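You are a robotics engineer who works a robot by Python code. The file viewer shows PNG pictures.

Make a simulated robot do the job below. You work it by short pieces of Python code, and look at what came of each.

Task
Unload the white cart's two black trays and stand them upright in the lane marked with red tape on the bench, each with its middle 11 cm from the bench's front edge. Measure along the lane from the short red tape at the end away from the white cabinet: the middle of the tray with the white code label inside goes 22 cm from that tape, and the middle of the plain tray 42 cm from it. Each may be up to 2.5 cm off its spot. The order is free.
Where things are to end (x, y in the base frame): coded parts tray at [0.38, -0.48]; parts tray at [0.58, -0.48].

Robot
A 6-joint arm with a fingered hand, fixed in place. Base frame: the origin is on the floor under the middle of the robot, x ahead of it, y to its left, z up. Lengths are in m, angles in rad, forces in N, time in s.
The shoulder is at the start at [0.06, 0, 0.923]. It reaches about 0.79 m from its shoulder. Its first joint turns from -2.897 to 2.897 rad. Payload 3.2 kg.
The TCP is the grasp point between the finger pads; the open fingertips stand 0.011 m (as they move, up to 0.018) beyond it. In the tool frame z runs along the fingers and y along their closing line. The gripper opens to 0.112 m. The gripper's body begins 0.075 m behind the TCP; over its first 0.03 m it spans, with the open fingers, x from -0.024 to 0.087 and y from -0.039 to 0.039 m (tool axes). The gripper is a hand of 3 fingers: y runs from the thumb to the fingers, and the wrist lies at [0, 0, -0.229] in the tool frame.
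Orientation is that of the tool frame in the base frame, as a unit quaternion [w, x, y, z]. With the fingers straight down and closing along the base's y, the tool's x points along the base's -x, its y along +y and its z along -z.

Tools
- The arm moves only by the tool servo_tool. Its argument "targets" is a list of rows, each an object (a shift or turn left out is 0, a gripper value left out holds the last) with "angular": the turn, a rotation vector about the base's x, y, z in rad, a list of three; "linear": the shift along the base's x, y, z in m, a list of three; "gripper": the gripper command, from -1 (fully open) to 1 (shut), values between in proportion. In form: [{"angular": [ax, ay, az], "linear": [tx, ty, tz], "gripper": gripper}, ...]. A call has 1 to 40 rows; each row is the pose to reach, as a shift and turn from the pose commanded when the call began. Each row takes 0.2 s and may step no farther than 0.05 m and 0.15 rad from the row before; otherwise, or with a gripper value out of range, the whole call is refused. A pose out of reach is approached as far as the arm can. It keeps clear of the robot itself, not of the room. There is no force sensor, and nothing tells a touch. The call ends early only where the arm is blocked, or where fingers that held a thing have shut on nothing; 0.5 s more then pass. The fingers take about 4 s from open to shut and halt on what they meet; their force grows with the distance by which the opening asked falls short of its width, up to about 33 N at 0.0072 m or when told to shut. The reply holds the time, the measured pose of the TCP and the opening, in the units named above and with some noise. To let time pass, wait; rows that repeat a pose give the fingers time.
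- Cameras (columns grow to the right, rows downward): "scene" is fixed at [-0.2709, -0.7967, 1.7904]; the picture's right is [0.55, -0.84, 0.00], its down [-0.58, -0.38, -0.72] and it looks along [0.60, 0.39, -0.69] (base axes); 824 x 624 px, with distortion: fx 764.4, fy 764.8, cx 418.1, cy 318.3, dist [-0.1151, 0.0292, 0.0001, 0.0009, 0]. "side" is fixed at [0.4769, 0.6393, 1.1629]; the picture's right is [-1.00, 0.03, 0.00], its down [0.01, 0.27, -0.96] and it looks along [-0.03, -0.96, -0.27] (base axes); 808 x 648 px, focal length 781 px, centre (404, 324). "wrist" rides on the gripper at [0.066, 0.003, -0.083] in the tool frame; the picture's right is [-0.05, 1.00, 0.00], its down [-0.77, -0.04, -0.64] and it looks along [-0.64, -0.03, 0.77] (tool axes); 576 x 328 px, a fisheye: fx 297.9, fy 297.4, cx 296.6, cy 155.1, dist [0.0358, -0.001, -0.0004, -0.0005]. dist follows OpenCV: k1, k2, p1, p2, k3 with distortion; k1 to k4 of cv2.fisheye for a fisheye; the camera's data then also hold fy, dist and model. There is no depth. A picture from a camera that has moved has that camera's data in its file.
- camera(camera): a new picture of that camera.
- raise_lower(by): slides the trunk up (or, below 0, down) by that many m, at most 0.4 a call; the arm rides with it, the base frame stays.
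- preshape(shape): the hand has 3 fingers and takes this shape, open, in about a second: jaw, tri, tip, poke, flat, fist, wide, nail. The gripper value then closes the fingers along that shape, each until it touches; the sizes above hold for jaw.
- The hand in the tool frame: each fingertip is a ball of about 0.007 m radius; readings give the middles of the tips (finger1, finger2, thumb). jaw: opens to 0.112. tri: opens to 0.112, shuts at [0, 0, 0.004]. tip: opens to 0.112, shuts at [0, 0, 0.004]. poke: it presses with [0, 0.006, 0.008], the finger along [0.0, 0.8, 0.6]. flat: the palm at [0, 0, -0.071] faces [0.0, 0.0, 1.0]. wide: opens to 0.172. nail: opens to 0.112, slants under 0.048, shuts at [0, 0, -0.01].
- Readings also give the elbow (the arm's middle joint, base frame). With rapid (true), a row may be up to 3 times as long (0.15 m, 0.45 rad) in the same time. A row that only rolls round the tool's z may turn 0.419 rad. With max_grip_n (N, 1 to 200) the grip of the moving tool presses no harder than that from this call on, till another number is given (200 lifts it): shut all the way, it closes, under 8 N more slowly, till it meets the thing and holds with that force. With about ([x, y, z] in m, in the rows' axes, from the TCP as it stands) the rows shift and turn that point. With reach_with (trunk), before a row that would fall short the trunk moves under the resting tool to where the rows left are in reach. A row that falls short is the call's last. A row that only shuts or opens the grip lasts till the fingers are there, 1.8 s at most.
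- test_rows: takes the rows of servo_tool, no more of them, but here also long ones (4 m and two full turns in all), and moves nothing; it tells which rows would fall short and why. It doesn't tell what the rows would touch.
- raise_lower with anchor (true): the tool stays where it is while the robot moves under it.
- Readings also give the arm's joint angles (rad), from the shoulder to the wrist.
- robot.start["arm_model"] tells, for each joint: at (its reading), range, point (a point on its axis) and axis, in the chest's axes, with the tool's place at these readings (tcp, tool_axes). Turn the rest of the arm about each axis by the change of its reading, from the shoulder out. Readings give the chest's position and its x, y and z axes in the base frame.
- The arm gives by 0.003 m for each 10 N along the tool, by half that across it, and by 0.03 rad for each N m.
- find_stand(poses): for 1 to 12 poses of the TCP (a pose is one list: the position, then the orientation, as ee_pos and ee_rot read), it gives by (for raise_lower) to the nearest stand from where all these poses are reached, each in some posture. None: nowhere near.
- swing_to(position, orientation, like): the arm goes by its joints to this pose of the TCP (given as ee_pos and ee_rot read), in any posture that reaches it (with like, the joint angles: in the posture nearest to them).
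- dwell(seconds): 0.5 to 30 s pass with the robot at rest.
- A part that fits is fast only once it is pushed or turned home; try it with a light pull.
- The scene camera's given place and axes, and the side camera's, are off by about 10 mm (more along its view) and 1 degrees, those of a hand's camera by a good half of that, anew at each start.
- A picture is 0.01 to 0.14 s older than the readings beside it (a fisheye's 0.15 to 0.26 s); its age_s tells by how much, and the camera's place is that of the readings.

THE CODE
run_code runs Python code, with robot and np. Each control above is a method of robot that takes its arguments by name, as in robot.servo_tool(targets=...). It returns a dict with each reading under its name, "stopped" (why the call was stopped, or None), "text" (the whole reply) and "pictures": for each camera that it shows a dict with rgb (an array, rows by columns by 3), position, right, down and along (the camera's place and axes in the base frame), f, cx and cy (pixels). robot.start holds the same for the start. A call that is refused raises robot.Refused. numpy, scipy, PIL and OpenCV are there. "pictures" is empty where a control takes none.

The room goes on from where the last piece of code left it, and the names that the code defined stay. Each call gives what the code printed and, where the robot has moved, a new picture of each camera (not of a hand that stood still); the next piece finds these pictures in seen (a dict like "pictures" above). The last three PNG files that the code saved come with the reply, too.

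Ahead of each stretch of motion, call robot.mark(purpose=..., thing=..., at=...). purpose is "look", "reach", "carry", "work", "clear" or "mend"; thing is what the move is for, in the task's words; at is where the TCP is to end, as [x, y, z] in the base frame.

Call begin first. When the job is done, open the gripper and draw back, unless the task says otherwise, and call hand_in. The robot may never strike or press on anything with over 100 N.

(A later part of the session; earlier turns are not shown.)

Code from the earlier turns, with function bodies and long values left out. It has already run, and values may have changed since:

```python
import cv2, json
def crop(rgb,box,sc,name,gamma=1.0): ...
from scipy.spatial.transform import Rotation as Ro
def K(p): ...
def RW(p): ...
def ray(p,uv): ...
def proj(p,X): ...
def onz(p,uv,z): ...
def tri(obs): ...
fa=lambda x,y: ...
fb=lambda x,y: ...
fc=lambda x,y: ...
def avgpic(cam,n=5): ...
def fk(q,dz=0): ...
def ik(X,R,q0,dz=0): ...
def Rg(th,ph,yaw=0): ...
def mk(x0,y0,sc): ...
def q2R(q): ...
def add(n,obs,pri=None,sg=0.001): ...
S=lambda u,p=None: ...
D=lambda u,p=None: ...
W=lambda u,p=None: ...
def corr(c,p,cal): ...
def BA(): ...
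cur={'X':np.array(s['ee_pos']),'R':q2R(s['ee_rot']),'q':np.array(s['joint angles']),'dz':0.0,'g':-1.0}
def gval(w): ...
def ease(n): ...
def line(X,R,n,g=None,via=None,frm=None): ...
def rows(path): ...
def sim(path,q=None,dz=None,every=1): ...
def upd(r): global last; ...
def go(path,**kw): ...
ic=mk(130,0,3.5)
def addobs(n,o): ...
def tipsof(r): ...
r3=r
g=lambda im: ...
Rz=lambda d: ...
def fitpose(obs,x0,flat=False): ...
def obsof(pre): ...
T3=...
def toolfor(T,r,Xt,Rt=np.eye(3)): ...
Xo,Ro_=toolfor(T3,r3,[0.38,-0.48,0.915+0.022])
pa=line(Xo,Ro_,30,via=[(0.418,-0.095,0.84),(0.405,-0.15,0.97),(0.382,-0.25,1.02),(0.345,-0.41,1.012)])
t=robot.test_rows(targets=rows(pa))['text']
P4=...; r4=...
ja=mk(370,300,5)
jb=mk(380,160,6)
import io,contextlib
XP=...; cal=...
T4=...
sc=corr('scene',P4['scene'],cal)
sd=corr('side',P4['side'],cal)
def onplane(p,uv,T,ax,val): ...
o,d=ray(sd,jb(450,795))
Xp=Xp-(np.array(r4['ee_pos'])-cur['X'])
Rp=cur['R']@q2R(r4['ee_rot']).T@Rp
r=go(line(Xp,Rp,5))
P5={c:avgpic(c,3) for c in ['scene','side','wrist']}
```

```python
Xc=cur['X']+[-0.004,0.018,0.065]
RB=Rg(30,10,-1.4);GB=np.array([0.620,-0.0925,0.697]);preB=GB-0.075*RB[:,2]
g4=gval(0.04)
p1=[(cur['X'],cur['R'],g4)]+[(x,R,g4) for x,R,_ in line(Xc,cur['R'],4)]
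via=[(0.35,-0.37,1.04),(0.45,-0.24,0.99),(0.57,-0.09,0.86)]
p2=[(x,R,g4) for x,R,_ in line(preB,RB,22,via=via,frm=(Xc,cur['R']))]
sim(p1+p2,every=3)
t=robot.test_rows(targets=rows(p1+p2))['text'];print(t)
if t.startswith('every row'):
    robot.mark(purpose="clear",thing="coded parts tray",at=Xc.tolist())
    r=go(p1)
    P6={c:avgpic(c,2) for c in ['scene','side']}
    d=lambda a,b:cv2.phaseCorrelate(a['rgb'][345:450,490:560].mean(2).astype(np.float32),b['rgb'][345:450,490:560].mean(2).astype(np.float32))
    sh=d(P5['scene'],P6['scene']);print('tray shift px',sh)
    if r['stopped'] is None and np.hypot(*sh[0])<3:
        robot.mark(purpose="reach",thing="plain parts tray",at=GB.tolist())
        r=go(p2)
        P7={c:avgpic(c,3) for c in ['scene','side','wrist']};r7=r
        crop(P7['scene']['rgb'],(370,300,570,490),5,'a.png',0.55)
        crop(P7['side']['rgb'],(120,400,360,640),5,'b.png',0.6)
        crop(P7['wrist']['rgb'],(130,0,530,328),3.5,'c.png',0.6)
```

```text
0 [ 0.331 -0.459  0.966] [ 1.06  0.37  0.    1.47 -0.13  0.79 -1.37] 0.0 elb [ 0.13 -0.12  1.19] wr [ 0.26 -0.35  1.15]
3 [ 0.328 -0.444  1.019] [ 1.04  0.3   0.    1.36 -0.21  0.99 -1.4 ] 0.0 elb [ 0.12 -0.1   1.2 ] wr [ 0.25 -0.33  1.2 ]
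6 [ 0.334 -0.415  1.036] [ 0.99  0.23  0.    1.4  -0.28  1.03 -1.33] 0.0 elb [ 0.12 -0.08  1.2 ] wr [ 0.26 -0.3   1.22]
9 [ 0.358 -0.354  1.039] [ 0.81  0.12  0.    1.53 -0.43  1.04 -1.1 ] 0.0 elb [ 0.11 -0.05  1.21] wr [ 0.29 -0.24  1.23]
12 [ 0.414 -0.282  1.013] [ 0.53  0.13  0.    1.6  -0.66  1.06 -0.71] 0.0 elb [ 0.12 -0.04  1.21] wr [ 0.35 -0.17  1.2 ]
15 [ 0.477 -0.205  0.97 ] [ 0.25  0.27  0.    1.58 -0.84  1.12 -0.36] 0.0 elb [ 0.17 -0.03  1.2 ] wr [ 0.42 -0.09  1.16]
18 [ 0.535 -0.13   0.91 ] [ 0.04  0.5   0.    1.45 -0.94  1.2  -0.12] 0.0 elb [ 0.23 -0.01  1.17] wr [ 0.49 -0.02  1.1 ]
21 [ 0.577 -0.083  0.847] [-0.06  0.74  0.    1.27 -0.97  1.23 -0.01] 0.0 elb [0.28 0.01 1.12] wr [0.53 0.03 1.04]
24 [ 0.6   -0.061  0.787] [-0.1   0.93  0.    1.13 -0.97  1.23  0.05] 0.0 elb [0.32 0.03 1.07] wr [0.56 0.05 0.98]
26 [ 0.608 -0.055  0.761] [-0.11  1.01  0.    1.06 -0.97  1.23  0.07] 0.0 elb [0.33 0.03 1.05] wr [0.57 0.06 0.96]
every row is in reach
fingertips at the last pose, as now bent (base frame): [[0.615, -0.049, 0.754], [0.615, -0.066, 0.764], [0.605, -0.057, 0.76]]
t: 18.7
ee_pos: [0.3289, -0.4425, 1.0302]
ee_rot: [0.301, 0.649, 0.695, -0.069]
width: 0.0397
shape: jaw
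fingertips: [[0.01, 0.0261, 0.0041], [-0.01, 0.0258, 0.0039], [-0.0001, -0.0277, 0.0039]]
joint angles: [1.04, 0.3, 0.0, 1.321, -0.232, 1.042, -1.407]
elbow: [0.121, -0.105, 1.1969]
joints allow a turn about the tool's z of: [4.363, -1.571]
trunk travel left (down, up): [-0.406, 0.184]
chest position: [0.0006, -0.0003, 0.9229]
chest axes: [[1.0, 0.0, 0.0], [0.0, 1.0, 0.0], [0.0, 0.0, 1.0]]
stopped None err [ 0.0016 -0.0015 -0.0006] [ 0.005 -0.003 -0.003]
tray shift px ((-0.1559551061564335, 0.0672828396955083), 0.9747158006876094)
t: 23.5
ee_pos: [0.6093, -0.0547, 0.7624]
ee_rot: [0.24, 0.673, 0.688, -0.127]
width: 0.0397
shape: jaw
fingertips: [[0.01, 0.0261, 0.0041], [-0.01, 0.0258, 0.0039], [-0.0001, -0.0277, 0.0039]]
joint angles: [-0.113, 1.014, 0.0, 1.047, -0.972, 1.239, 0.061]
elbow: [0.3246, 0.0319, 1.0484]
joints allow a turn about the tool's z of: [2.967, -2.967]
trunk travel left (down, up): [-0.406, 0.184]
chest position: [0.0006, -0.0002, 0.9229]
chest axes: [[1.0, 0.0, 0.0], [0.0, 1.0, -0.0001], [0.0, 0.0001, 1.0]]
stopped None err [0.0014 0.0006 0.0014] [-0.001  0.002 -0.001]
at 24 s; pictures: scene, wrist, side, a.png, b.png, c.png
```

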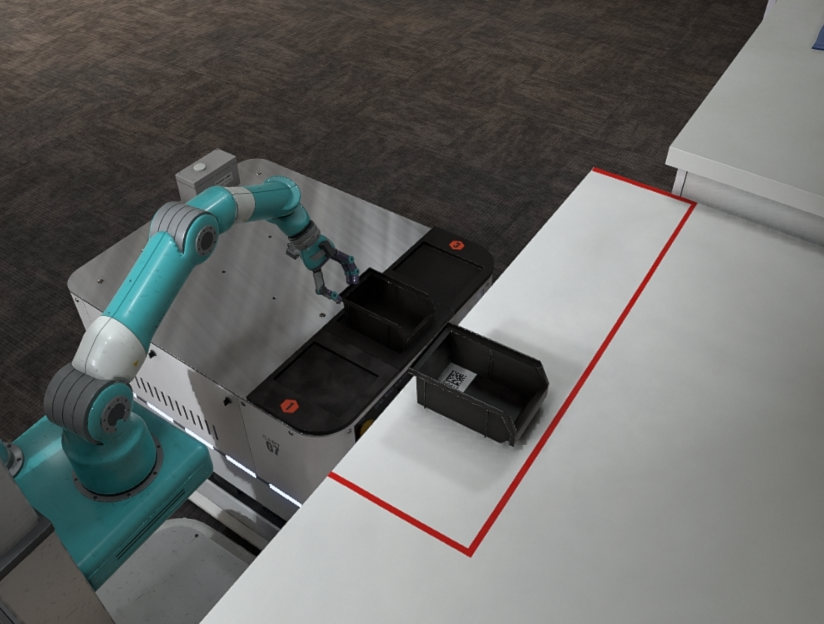

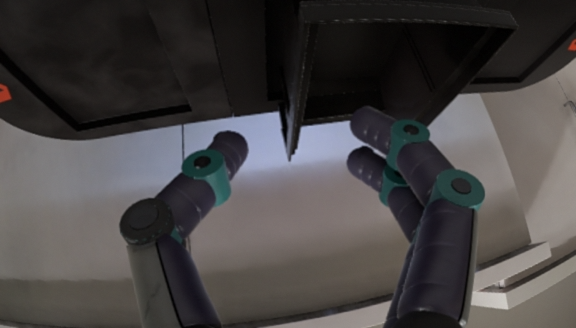

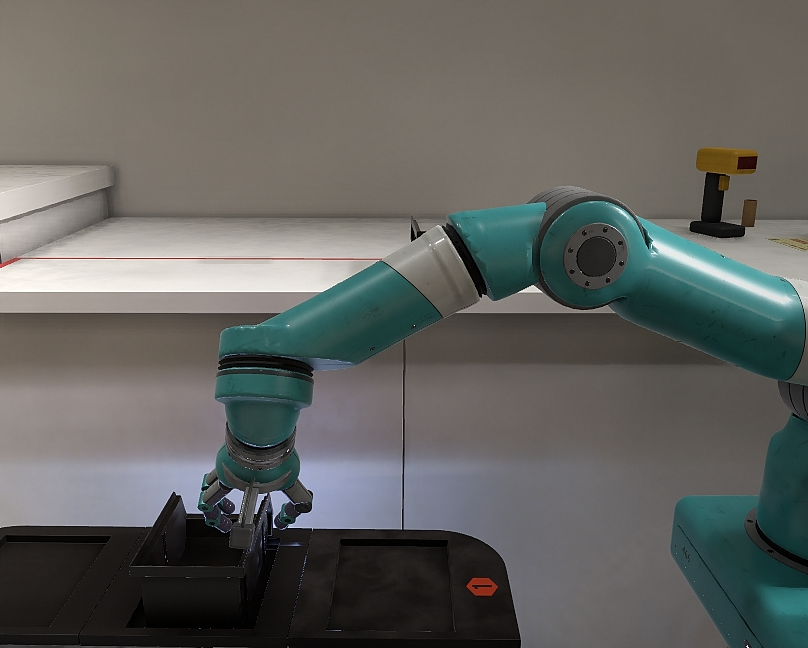

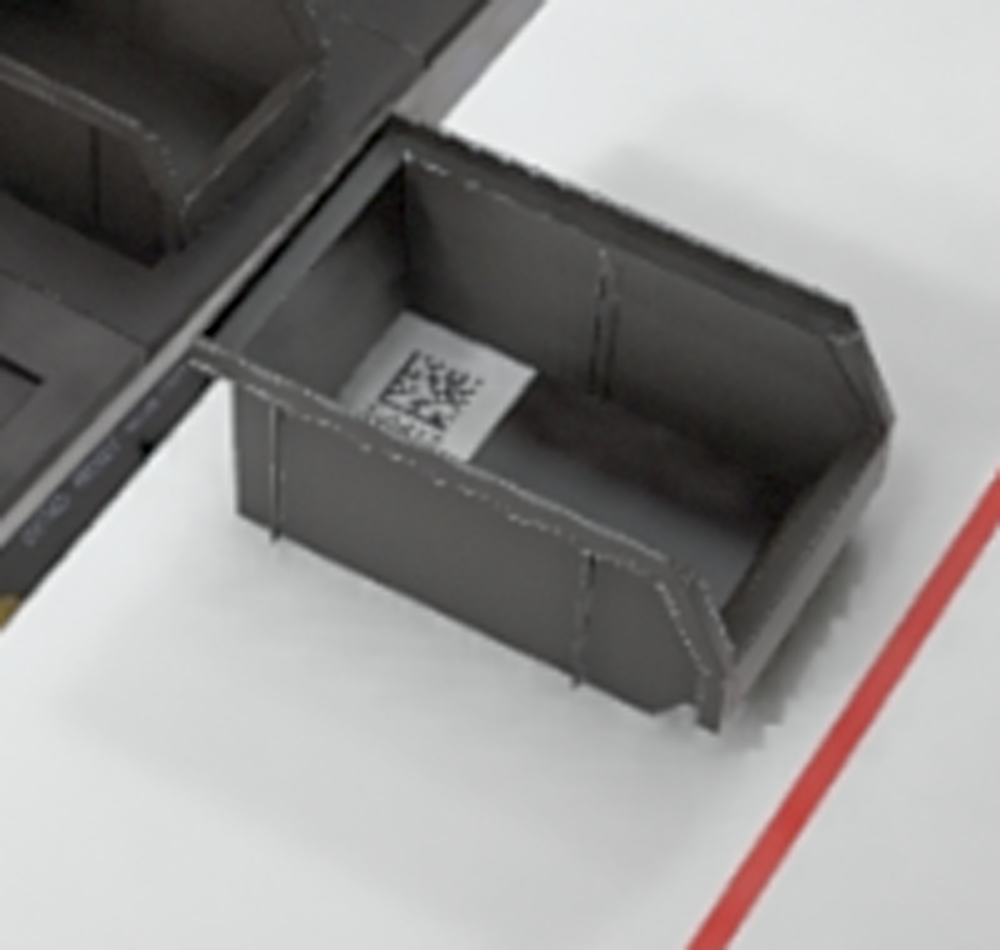

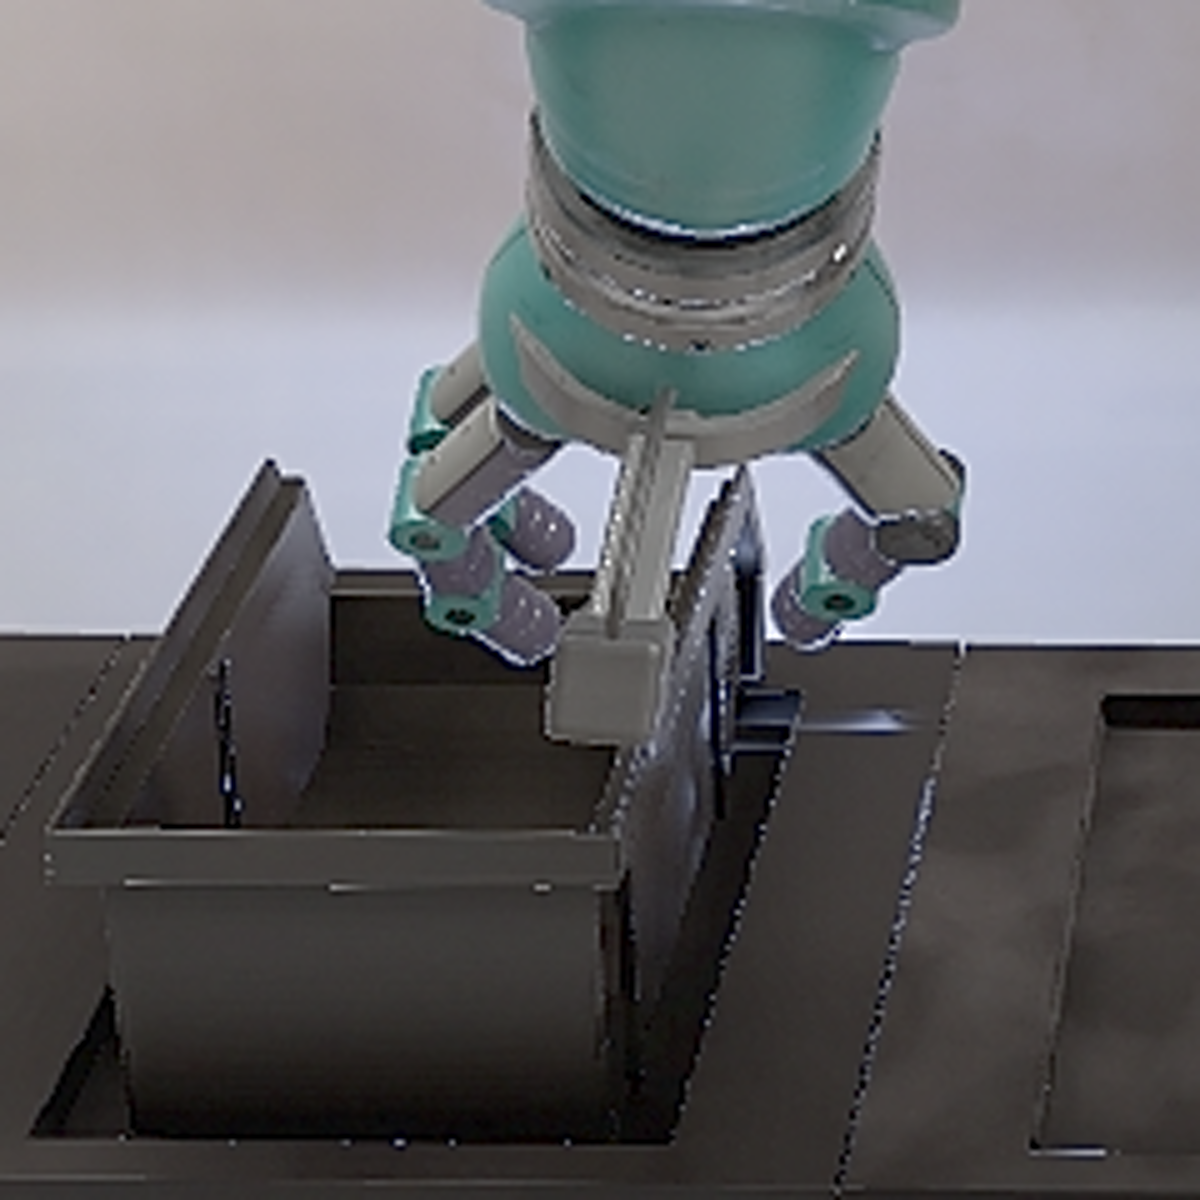

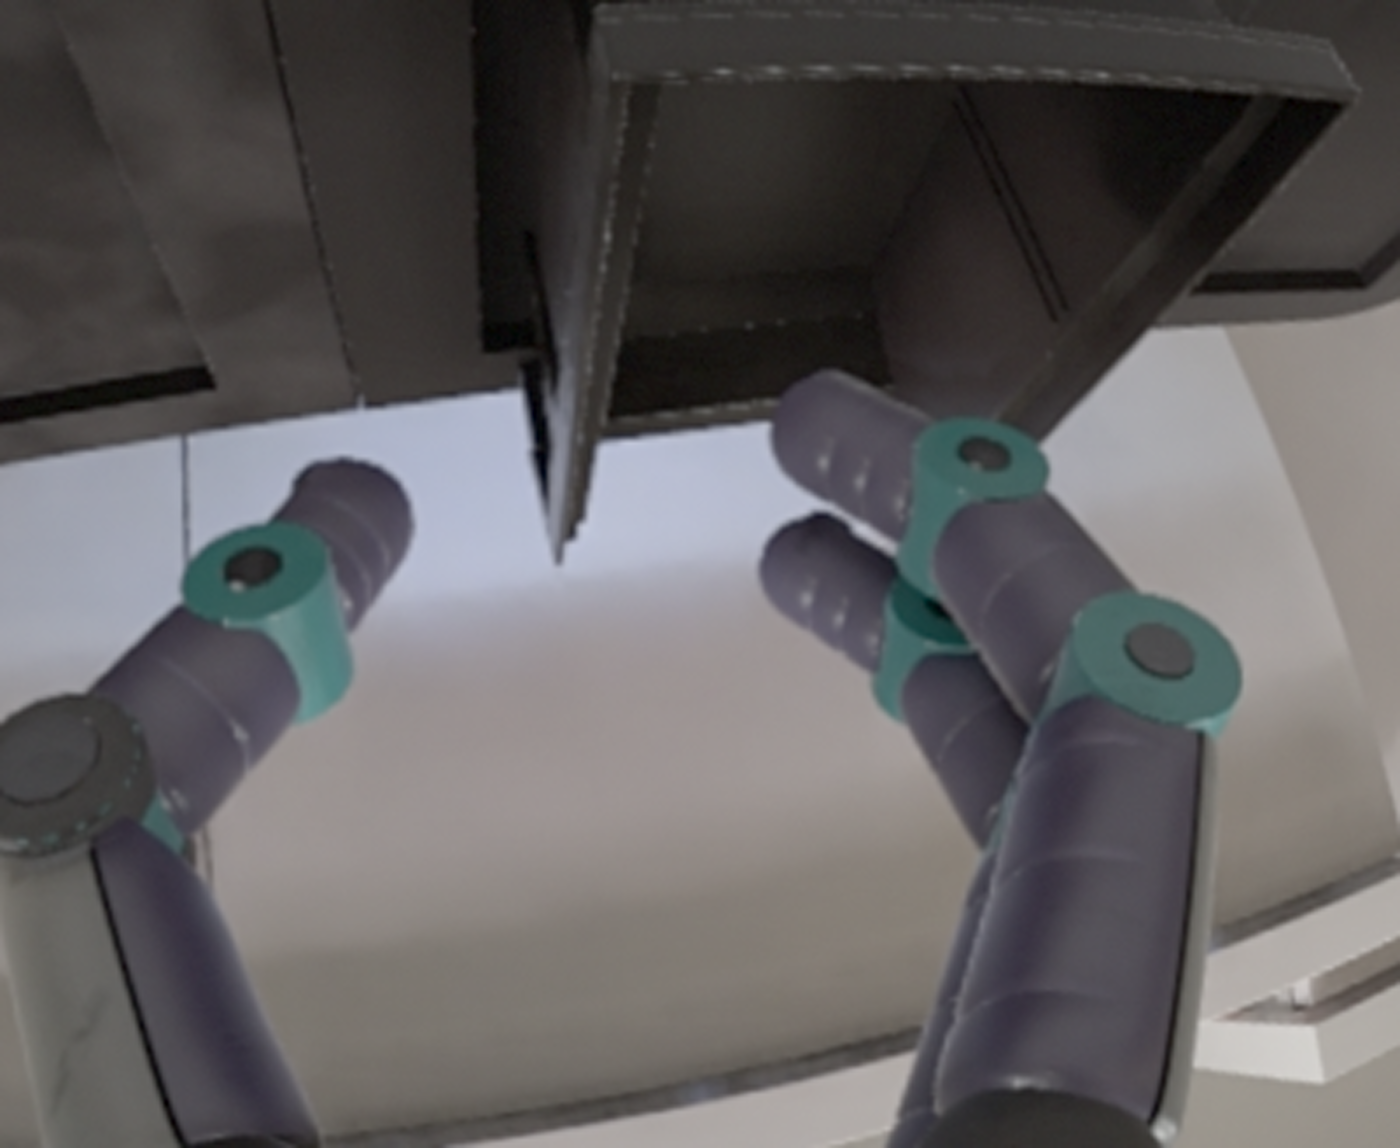

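```python
GB=np.array([0.621,-0.0925,0.6965])
robot.mark(purpose="reach",thing="plain parts tray",at=GB.tolist())
r=go(line(GB,RB,6,g=gval(0.028))+[(GB,RB,1.0)])
P8={c:avgpic(c,3) for c in ['scene','side','wrist']};r8=r
crop(P8['side']['rgb'],(120,400,360,640),4,'b.png',0.6)
crop(P8['wrist']['rgb'],(130,0,530,328),3.5,'c.png',0.6)
R2q=lambda R:np.roll(Ro.from_matrix(R).as_quat(),1).tolist()
print(robot.find_stand(poses=[[0.531,-0.459,0.966]+R2q(Rp),[0.531,-0.459,1.02]+R2q(Ro_),[0.621,-0.0925,0.87]+R2q(RB)])['text'])
```

```text
t: 26.6
ee_pos: [0.6221, -0.0925, 0.6981]
ee_rot: [0.241, 0.672, 0.689, -0.126]
width: 0.0
shape: jaw
fingertips: [[0.0093, 0.0056, 0.0035], [-0.0106, 0.0059, 0.0038], [-0.0001, -0.0048, 0.0029]]
joint angles: [-0.04, 1.178, 0.0, 0.958, -0.967, 1.119, 0.091]
elbow: [0.3479, 0.0099, 1.0051]
joints allow a turn about the tool's z of: [2.793, -2.967]
trunk travel left (down, up): [-0.406, 0.184]
chest position: [0.0007, -0.0003, 0.9229]
chest axes: [[1.0, 0.0, -0.0001], [0.0, 1.0, 0.0], [0.0001, 0.0, 1.0]]
stopped None err [0.0011 0.     0.0016] [-0.002  0.     0.002]
by: None
at 27 s; pictures: scene, wrist, side, b.png, c.png
```

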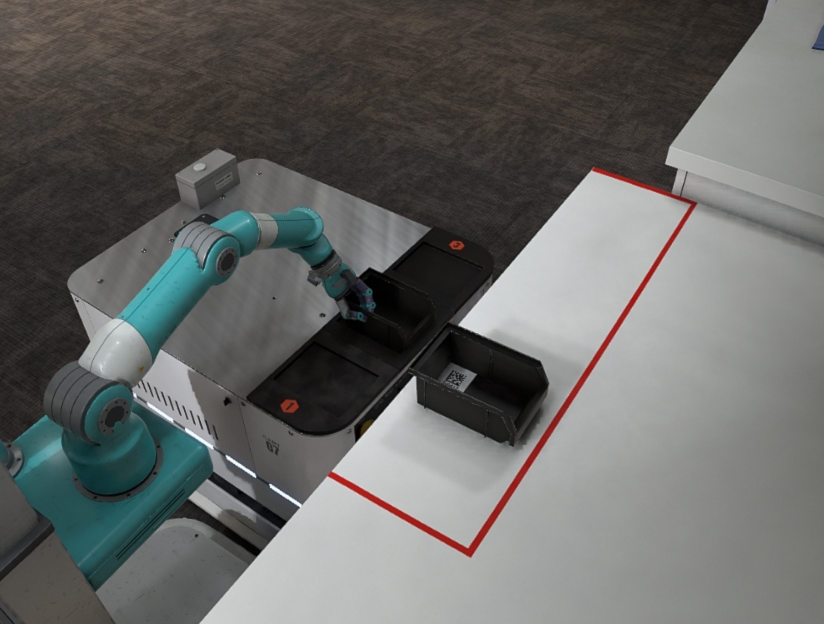

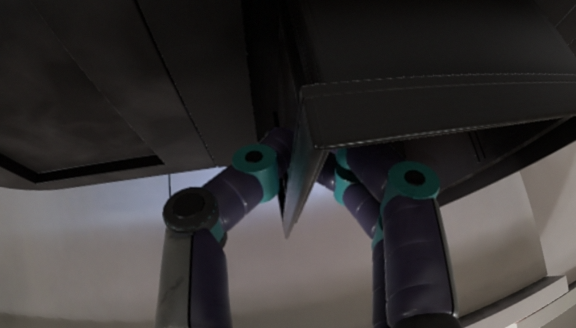

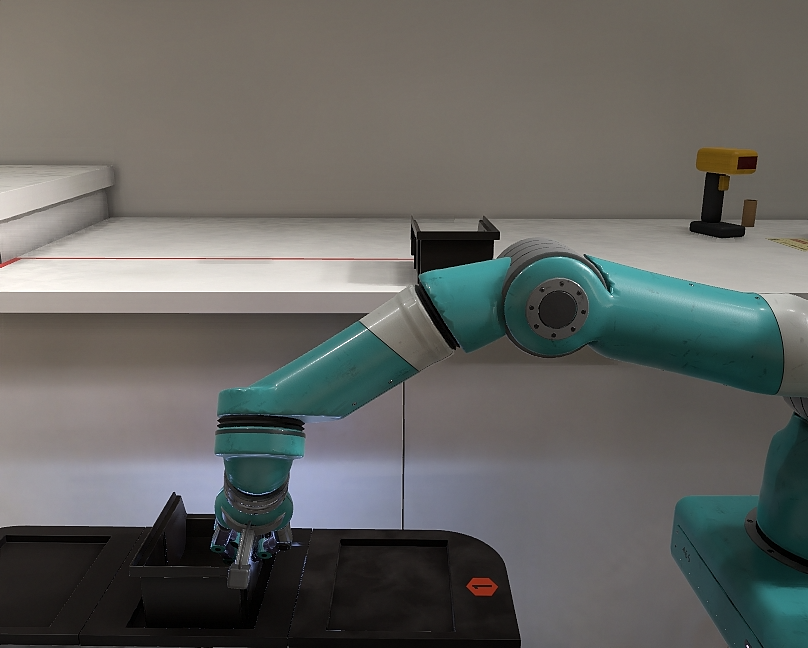

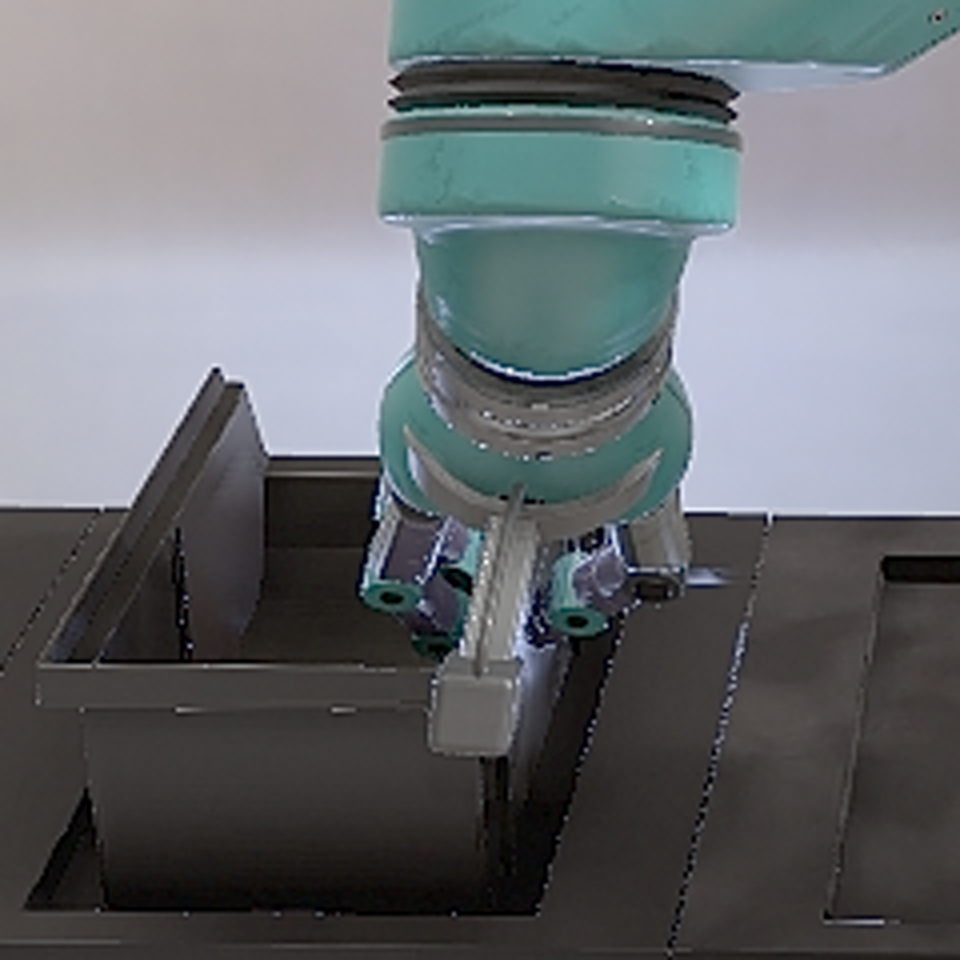

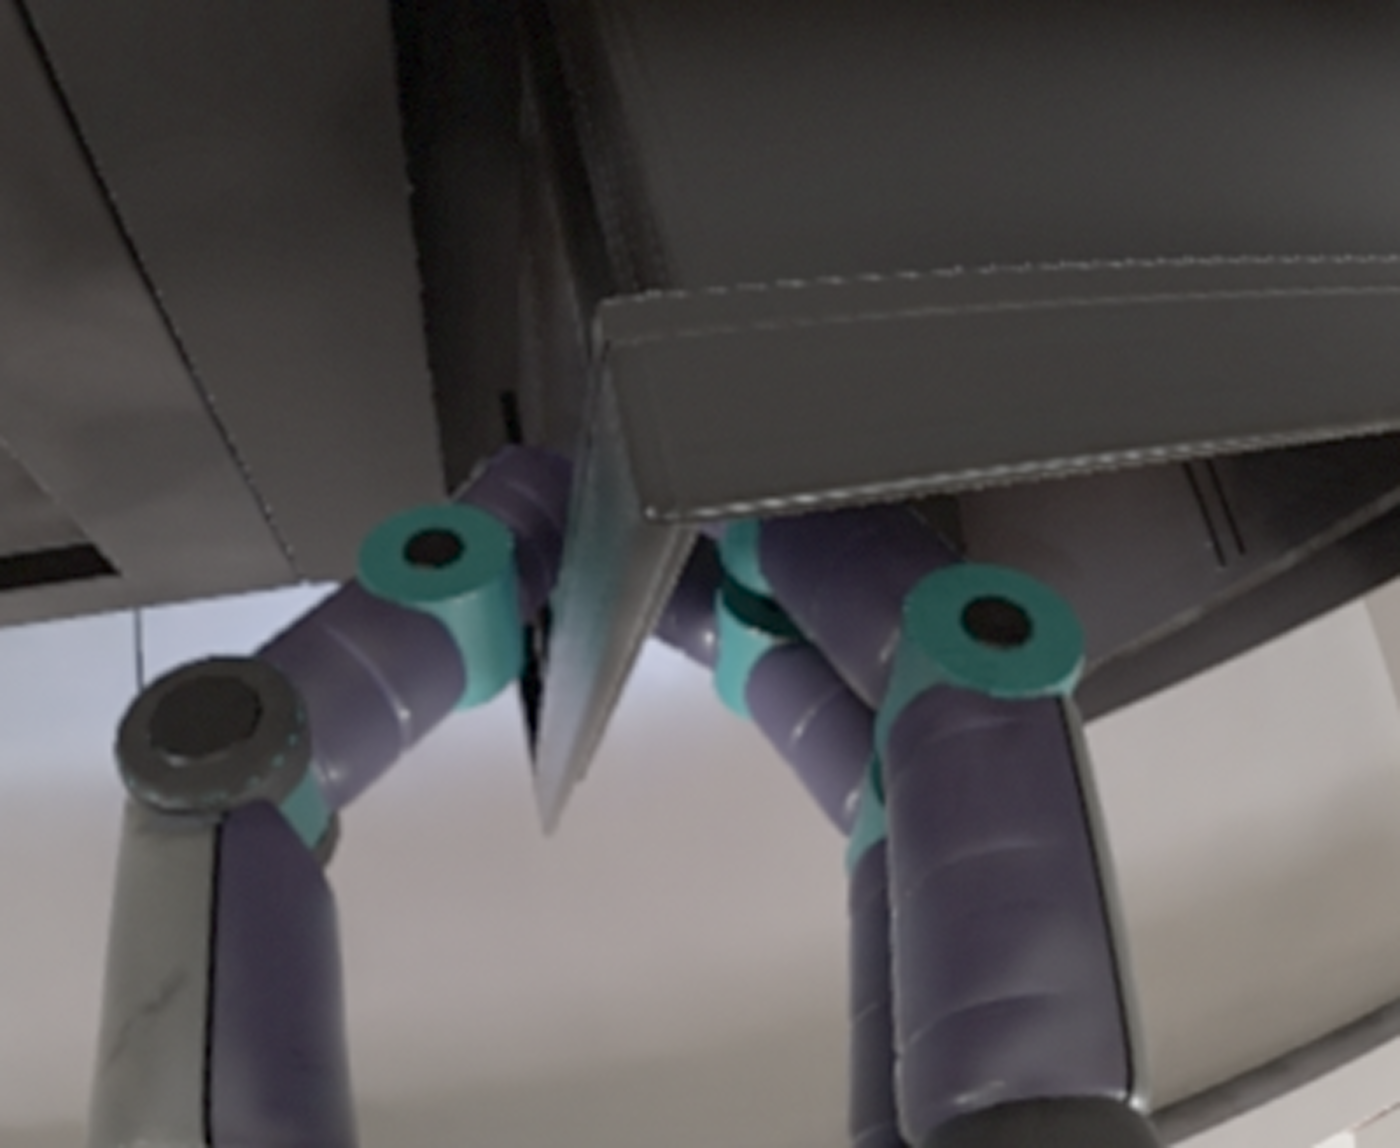

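```python
for nm,X,R in [('place',[0.531,-0.459,0.966],Rp),('over',[0.531,-0.459,0.99],Rp),('over2',[0.531,-0.459,1.02],Ro_),('over3',[0.53,-0.42,1.01],Rp),('lift',[0.621,-0.0925,0.87],RB),('clear',[0.527,-0.44,1.03],Rp)]:
    q,e=ik(np.array(X),R,[0.68,1.1,0,0.7,-0.6,1,-0.9],0.18)
    print(nm,robot.find_stand(poses=[list(X)+R2q(R)])['text'],q.round(2),round(e,4),np.linalg.norm(np.array(X)-0.229*R[:,2]-[0.06,0,1.103]).round(4))
print(robot.test_rows(targets=rows([(np.array([0.57,-0.2,1.01]),Rp,1),(np.array([0.531,-0.459,0.99]),Rp,1)]))['text'])
```

```text
place by: None [ 0.72  1.04  0.    0.93 -0.46  0.66 -0.77] 0.0 0.5285
over by: None [ 0.72  1.01  0.    0.9  -0.45  0.73 -0.82] 0.0 0.5313
over2 by: None [ 0.7   1.    0.    0.82 -0.53  0.87 -0.82] 0.0 0.5381
over3 by: 0.1 [ 0.66  0.87  0.    1.11 -0.52  0.67 -0.68] 0.0 0.5091
lift by: 0.1 [-0.04  1.19  0.    0.96 -0.97  1.11  0.11] 0.0 0.5258
clear by: None [ 0.7   0.89  0.    0.99 -0.47  0.78 -0.81] 0.0 0.5231
would fall short: row 2 (row 2: the arm is stretched; short by 0.054 m and 0.0 rad; the last pose is in reach with the trunk moved by 0.1 m; with reach_with the robot looks for a place from which the rows are in reach)
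fingertips at the last pose, as now bent (base frame): [[0.539, -0.452, 0.984], [0.539, -0.469, 0.995], [0.528, -0.462, 0.987]]
at 27 s; pictures: scene, wrist, side
```

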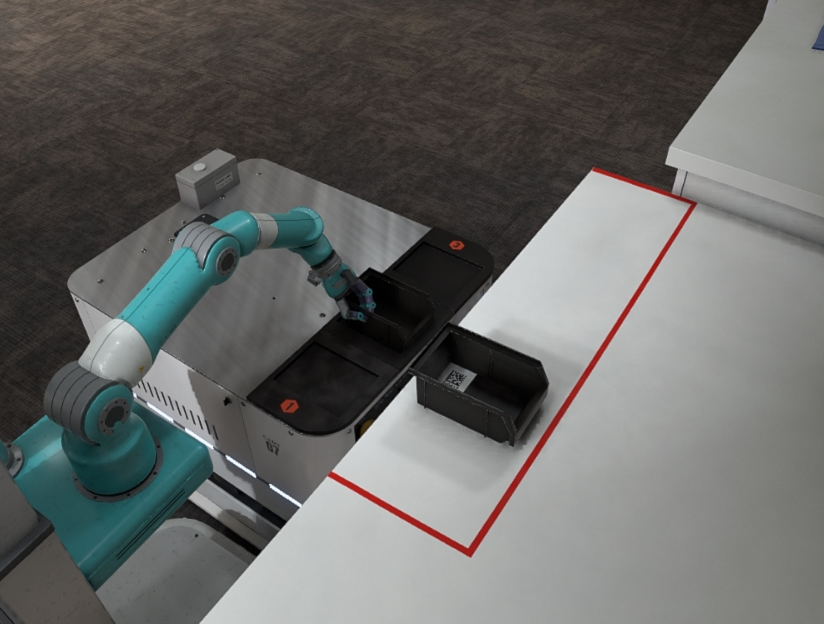

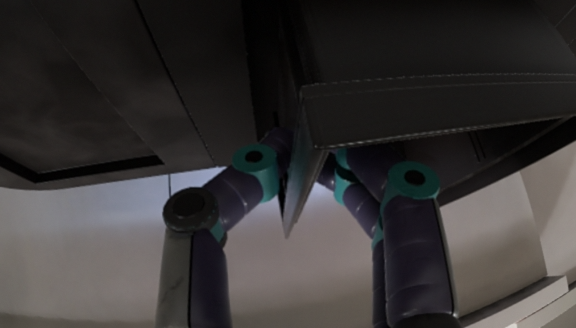

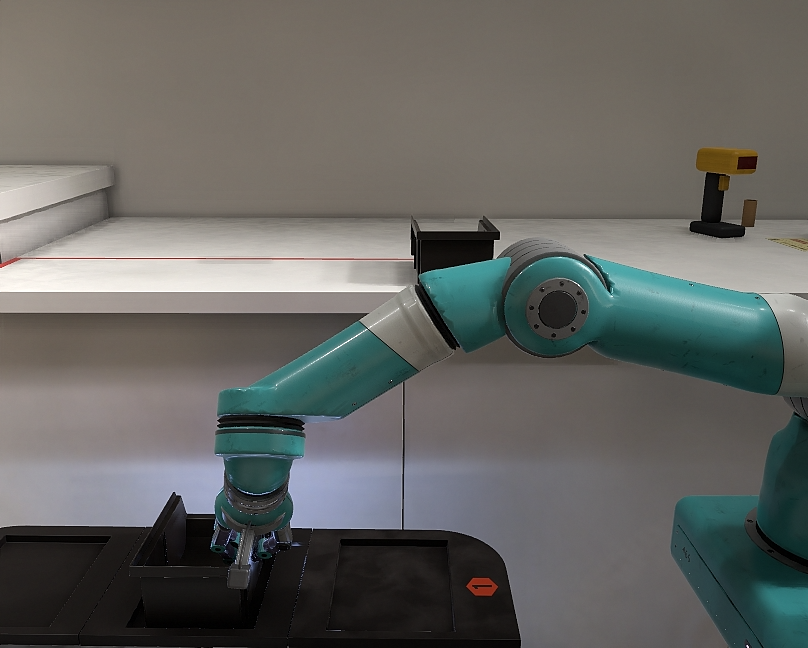

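```python
dzz=np.array([0,0,0.17])
viaB=[(0.607,-0.125,0.955),(0.58,-0.23,1.015),(0.541,-0.41,1.008)]
pp=line(np.array([0.5315,-0.458,0.987]),Rp,24,via=viaB,frm=(GB+dzz,RB))+[(np.array([0.531,-0.459,0.966]),Rp,1),(np.array([0.527,-0.441,1.031]),Rp,1)]
print(robot.test_rows(targets=rows([(x-dzz,R,1) for x,R,g in pp]))['text'])
q=sim(pp,dz=0.17,every=3)
```

```text
every row is in reach
fingertips at the last pose, as now bent (base frame): [[0.535, -0.434, 0.855], [0.535, -0.451, 0.866], [0.524, -0.444, 0.858]]
0 [ 0.62  -0.094  0.875] [-0.04  1.15  0.    0.98 -0.97  1.12  0.09] 0.0 elb [0.34 0.01 1.18] wr [0.58 0.02 1.07]
3 [ 0.615 -0.104  0.915] [-0.02  1.04  0.    1.07 -0.96  1.12  0.06] 0.0 elb [0.33 0.01 1.21] wr [0.57 0.01 1.11]
6 [ 0.605 -0.13   0.961] [ 0.03  0.91  0.    1.16 -0.95  1.1  -0.  ] 0.0 elb [ 0.31 -0.01  1.25] wr [ 0.56 -0.02  1.15]
9 [ 0.59  -0.189  1.005] [ 0.16  0.79  0.    1.23 -0.9   1.04 -0.13] 0.0 elb [ 0.29 -0.04  1.28] wr [ 0.54 -0.08  1.2 ]
12 [ 0.572 -0.263  1.015] [ 0.32  0.75  0.    1.26 -0.83  0.91 -0.25] 0.0 elb [ 0.28 -0.07  1.29] wr [ 0.51 -0.15  1.2 ]
15 [ 0.556 -0.337  1.013] [ 0.48  0.79  0.    1.2  -0.71  0.8  -0.43] 0.0 elb [ 0.27 -0.11  1.28] wr [ 0.49 -0.22  1.2 ]
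18 [ 0.543 -0.4    1.009] [ 0.61  0.87  0.    1.07 -0.58  0.77 -0.63] 0.0 elb [ 0.26 -0.14  1.26] wr [ 0.47 -0.29  1.2 ]
21 [ 0.535 -0.442  0.996] [ 0.69  0.96  0.    0.95 -0.49  0.76 -0.78] 0.0 elb [ 0.26 -0.17  1.24] wr [ 0.46 -0.33  1.18]
24 [ 0.531 -0.459  0.966] [ 0.72  1.03  0.    0.92 -0.45  0.69 -0.79] 0.0 elb [ 0.26 -0.18  1.22] wr [ 0.46 -0.35  1.15]
25 [ 0.527 -0.441  1.031] [ 0.7   0.89  0.    0.95 -0.47  0.82 -0.84] 0.0 elb [ 0.25 -0.16  1.25] wr [ 0.45 -0.33  1.22]
at 27 s; pictures: scene, wrist, side
```

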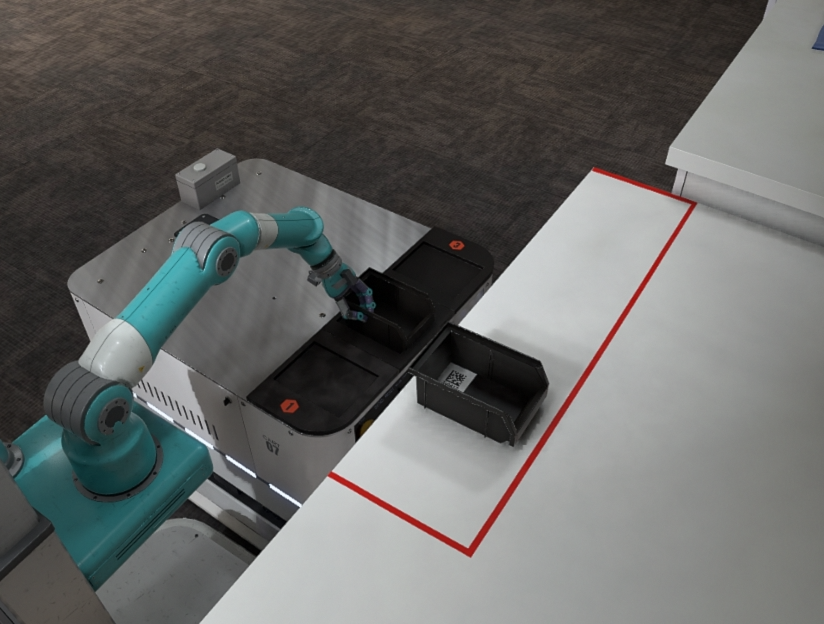

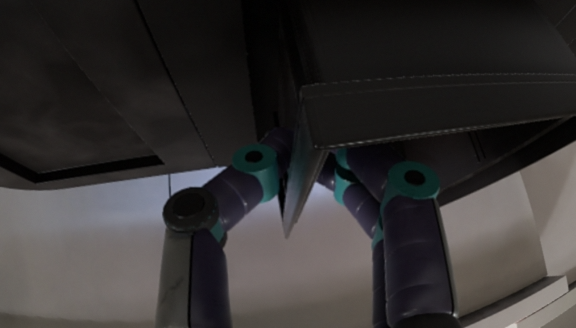

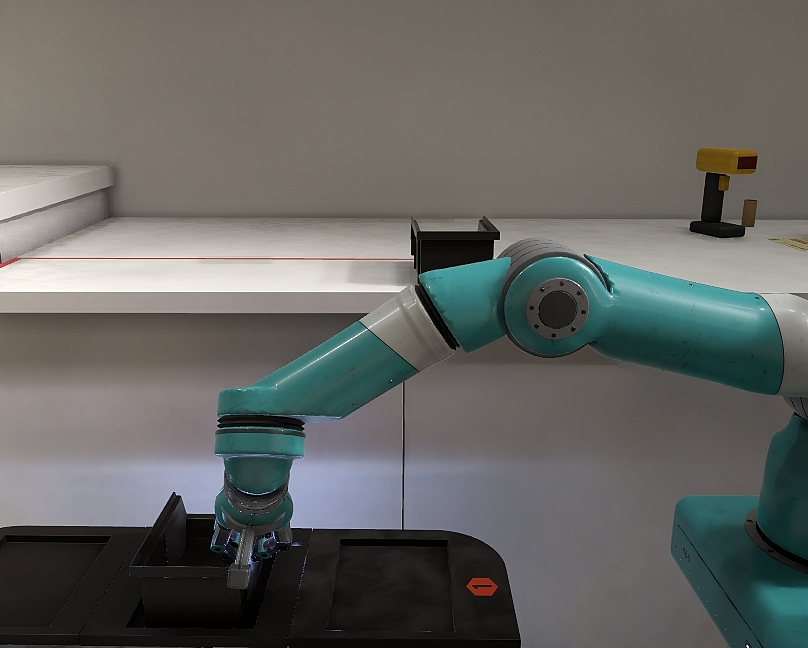

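```python
robot.mark(purpose="carry",thing="plain parts tray",at=[0.531,-0.459,0.966])
r=go(line(GB+[0,0,0.045],RB,5))
P9={c:avgpic(c,3) for c in ['scene','side','wrist']};r9=r
crop(P9['scene']['rgb'],(300,220,460,370),6,'a.png',0.55)
crop(P9['side']['rgb'],(100,400,340,640),4,'b.png',0.6)
crop(P9['wrist']['rgb'],(130,0,530,328),3.5,'c.png',0.6)
```

```text
t: 28.1
ee_pos: [0.6215, -0.0938, 0.743]
ee_rot: [0.24, 0.673, 0.689, -0.126]
width: 0.0
shape: jaw
fingertips: [[0.0095, 0.0053, 0.0041], [-0.0106, 0.0059, 0.0038], [-0.001, -0.0043, 0.0027]]
joint angles: [-0.038, 1.091, 0.0, 0.96, -0.958, 1.203, 0.002]
elbow: [0.3371, 0.0093, 1.028]
joints allow a turn about the tool's z of: [2.967, -2.967]
trunk travel left (down, up): [-0.406, 0.184]
chest position: [0.0007, -0.0003, 0.9229]
chest axes: [[1.0, 0.0, -0.0001], [0.0, 1.0, 0.0], [0.0001, 0.0, 1.0]]
stopped None err [ 0.0005 -0.0013  0.0015] [0.    0.001 0.001]
at 28 s; pictures: scene, wrist, side, a.png, b.png, c.png
```

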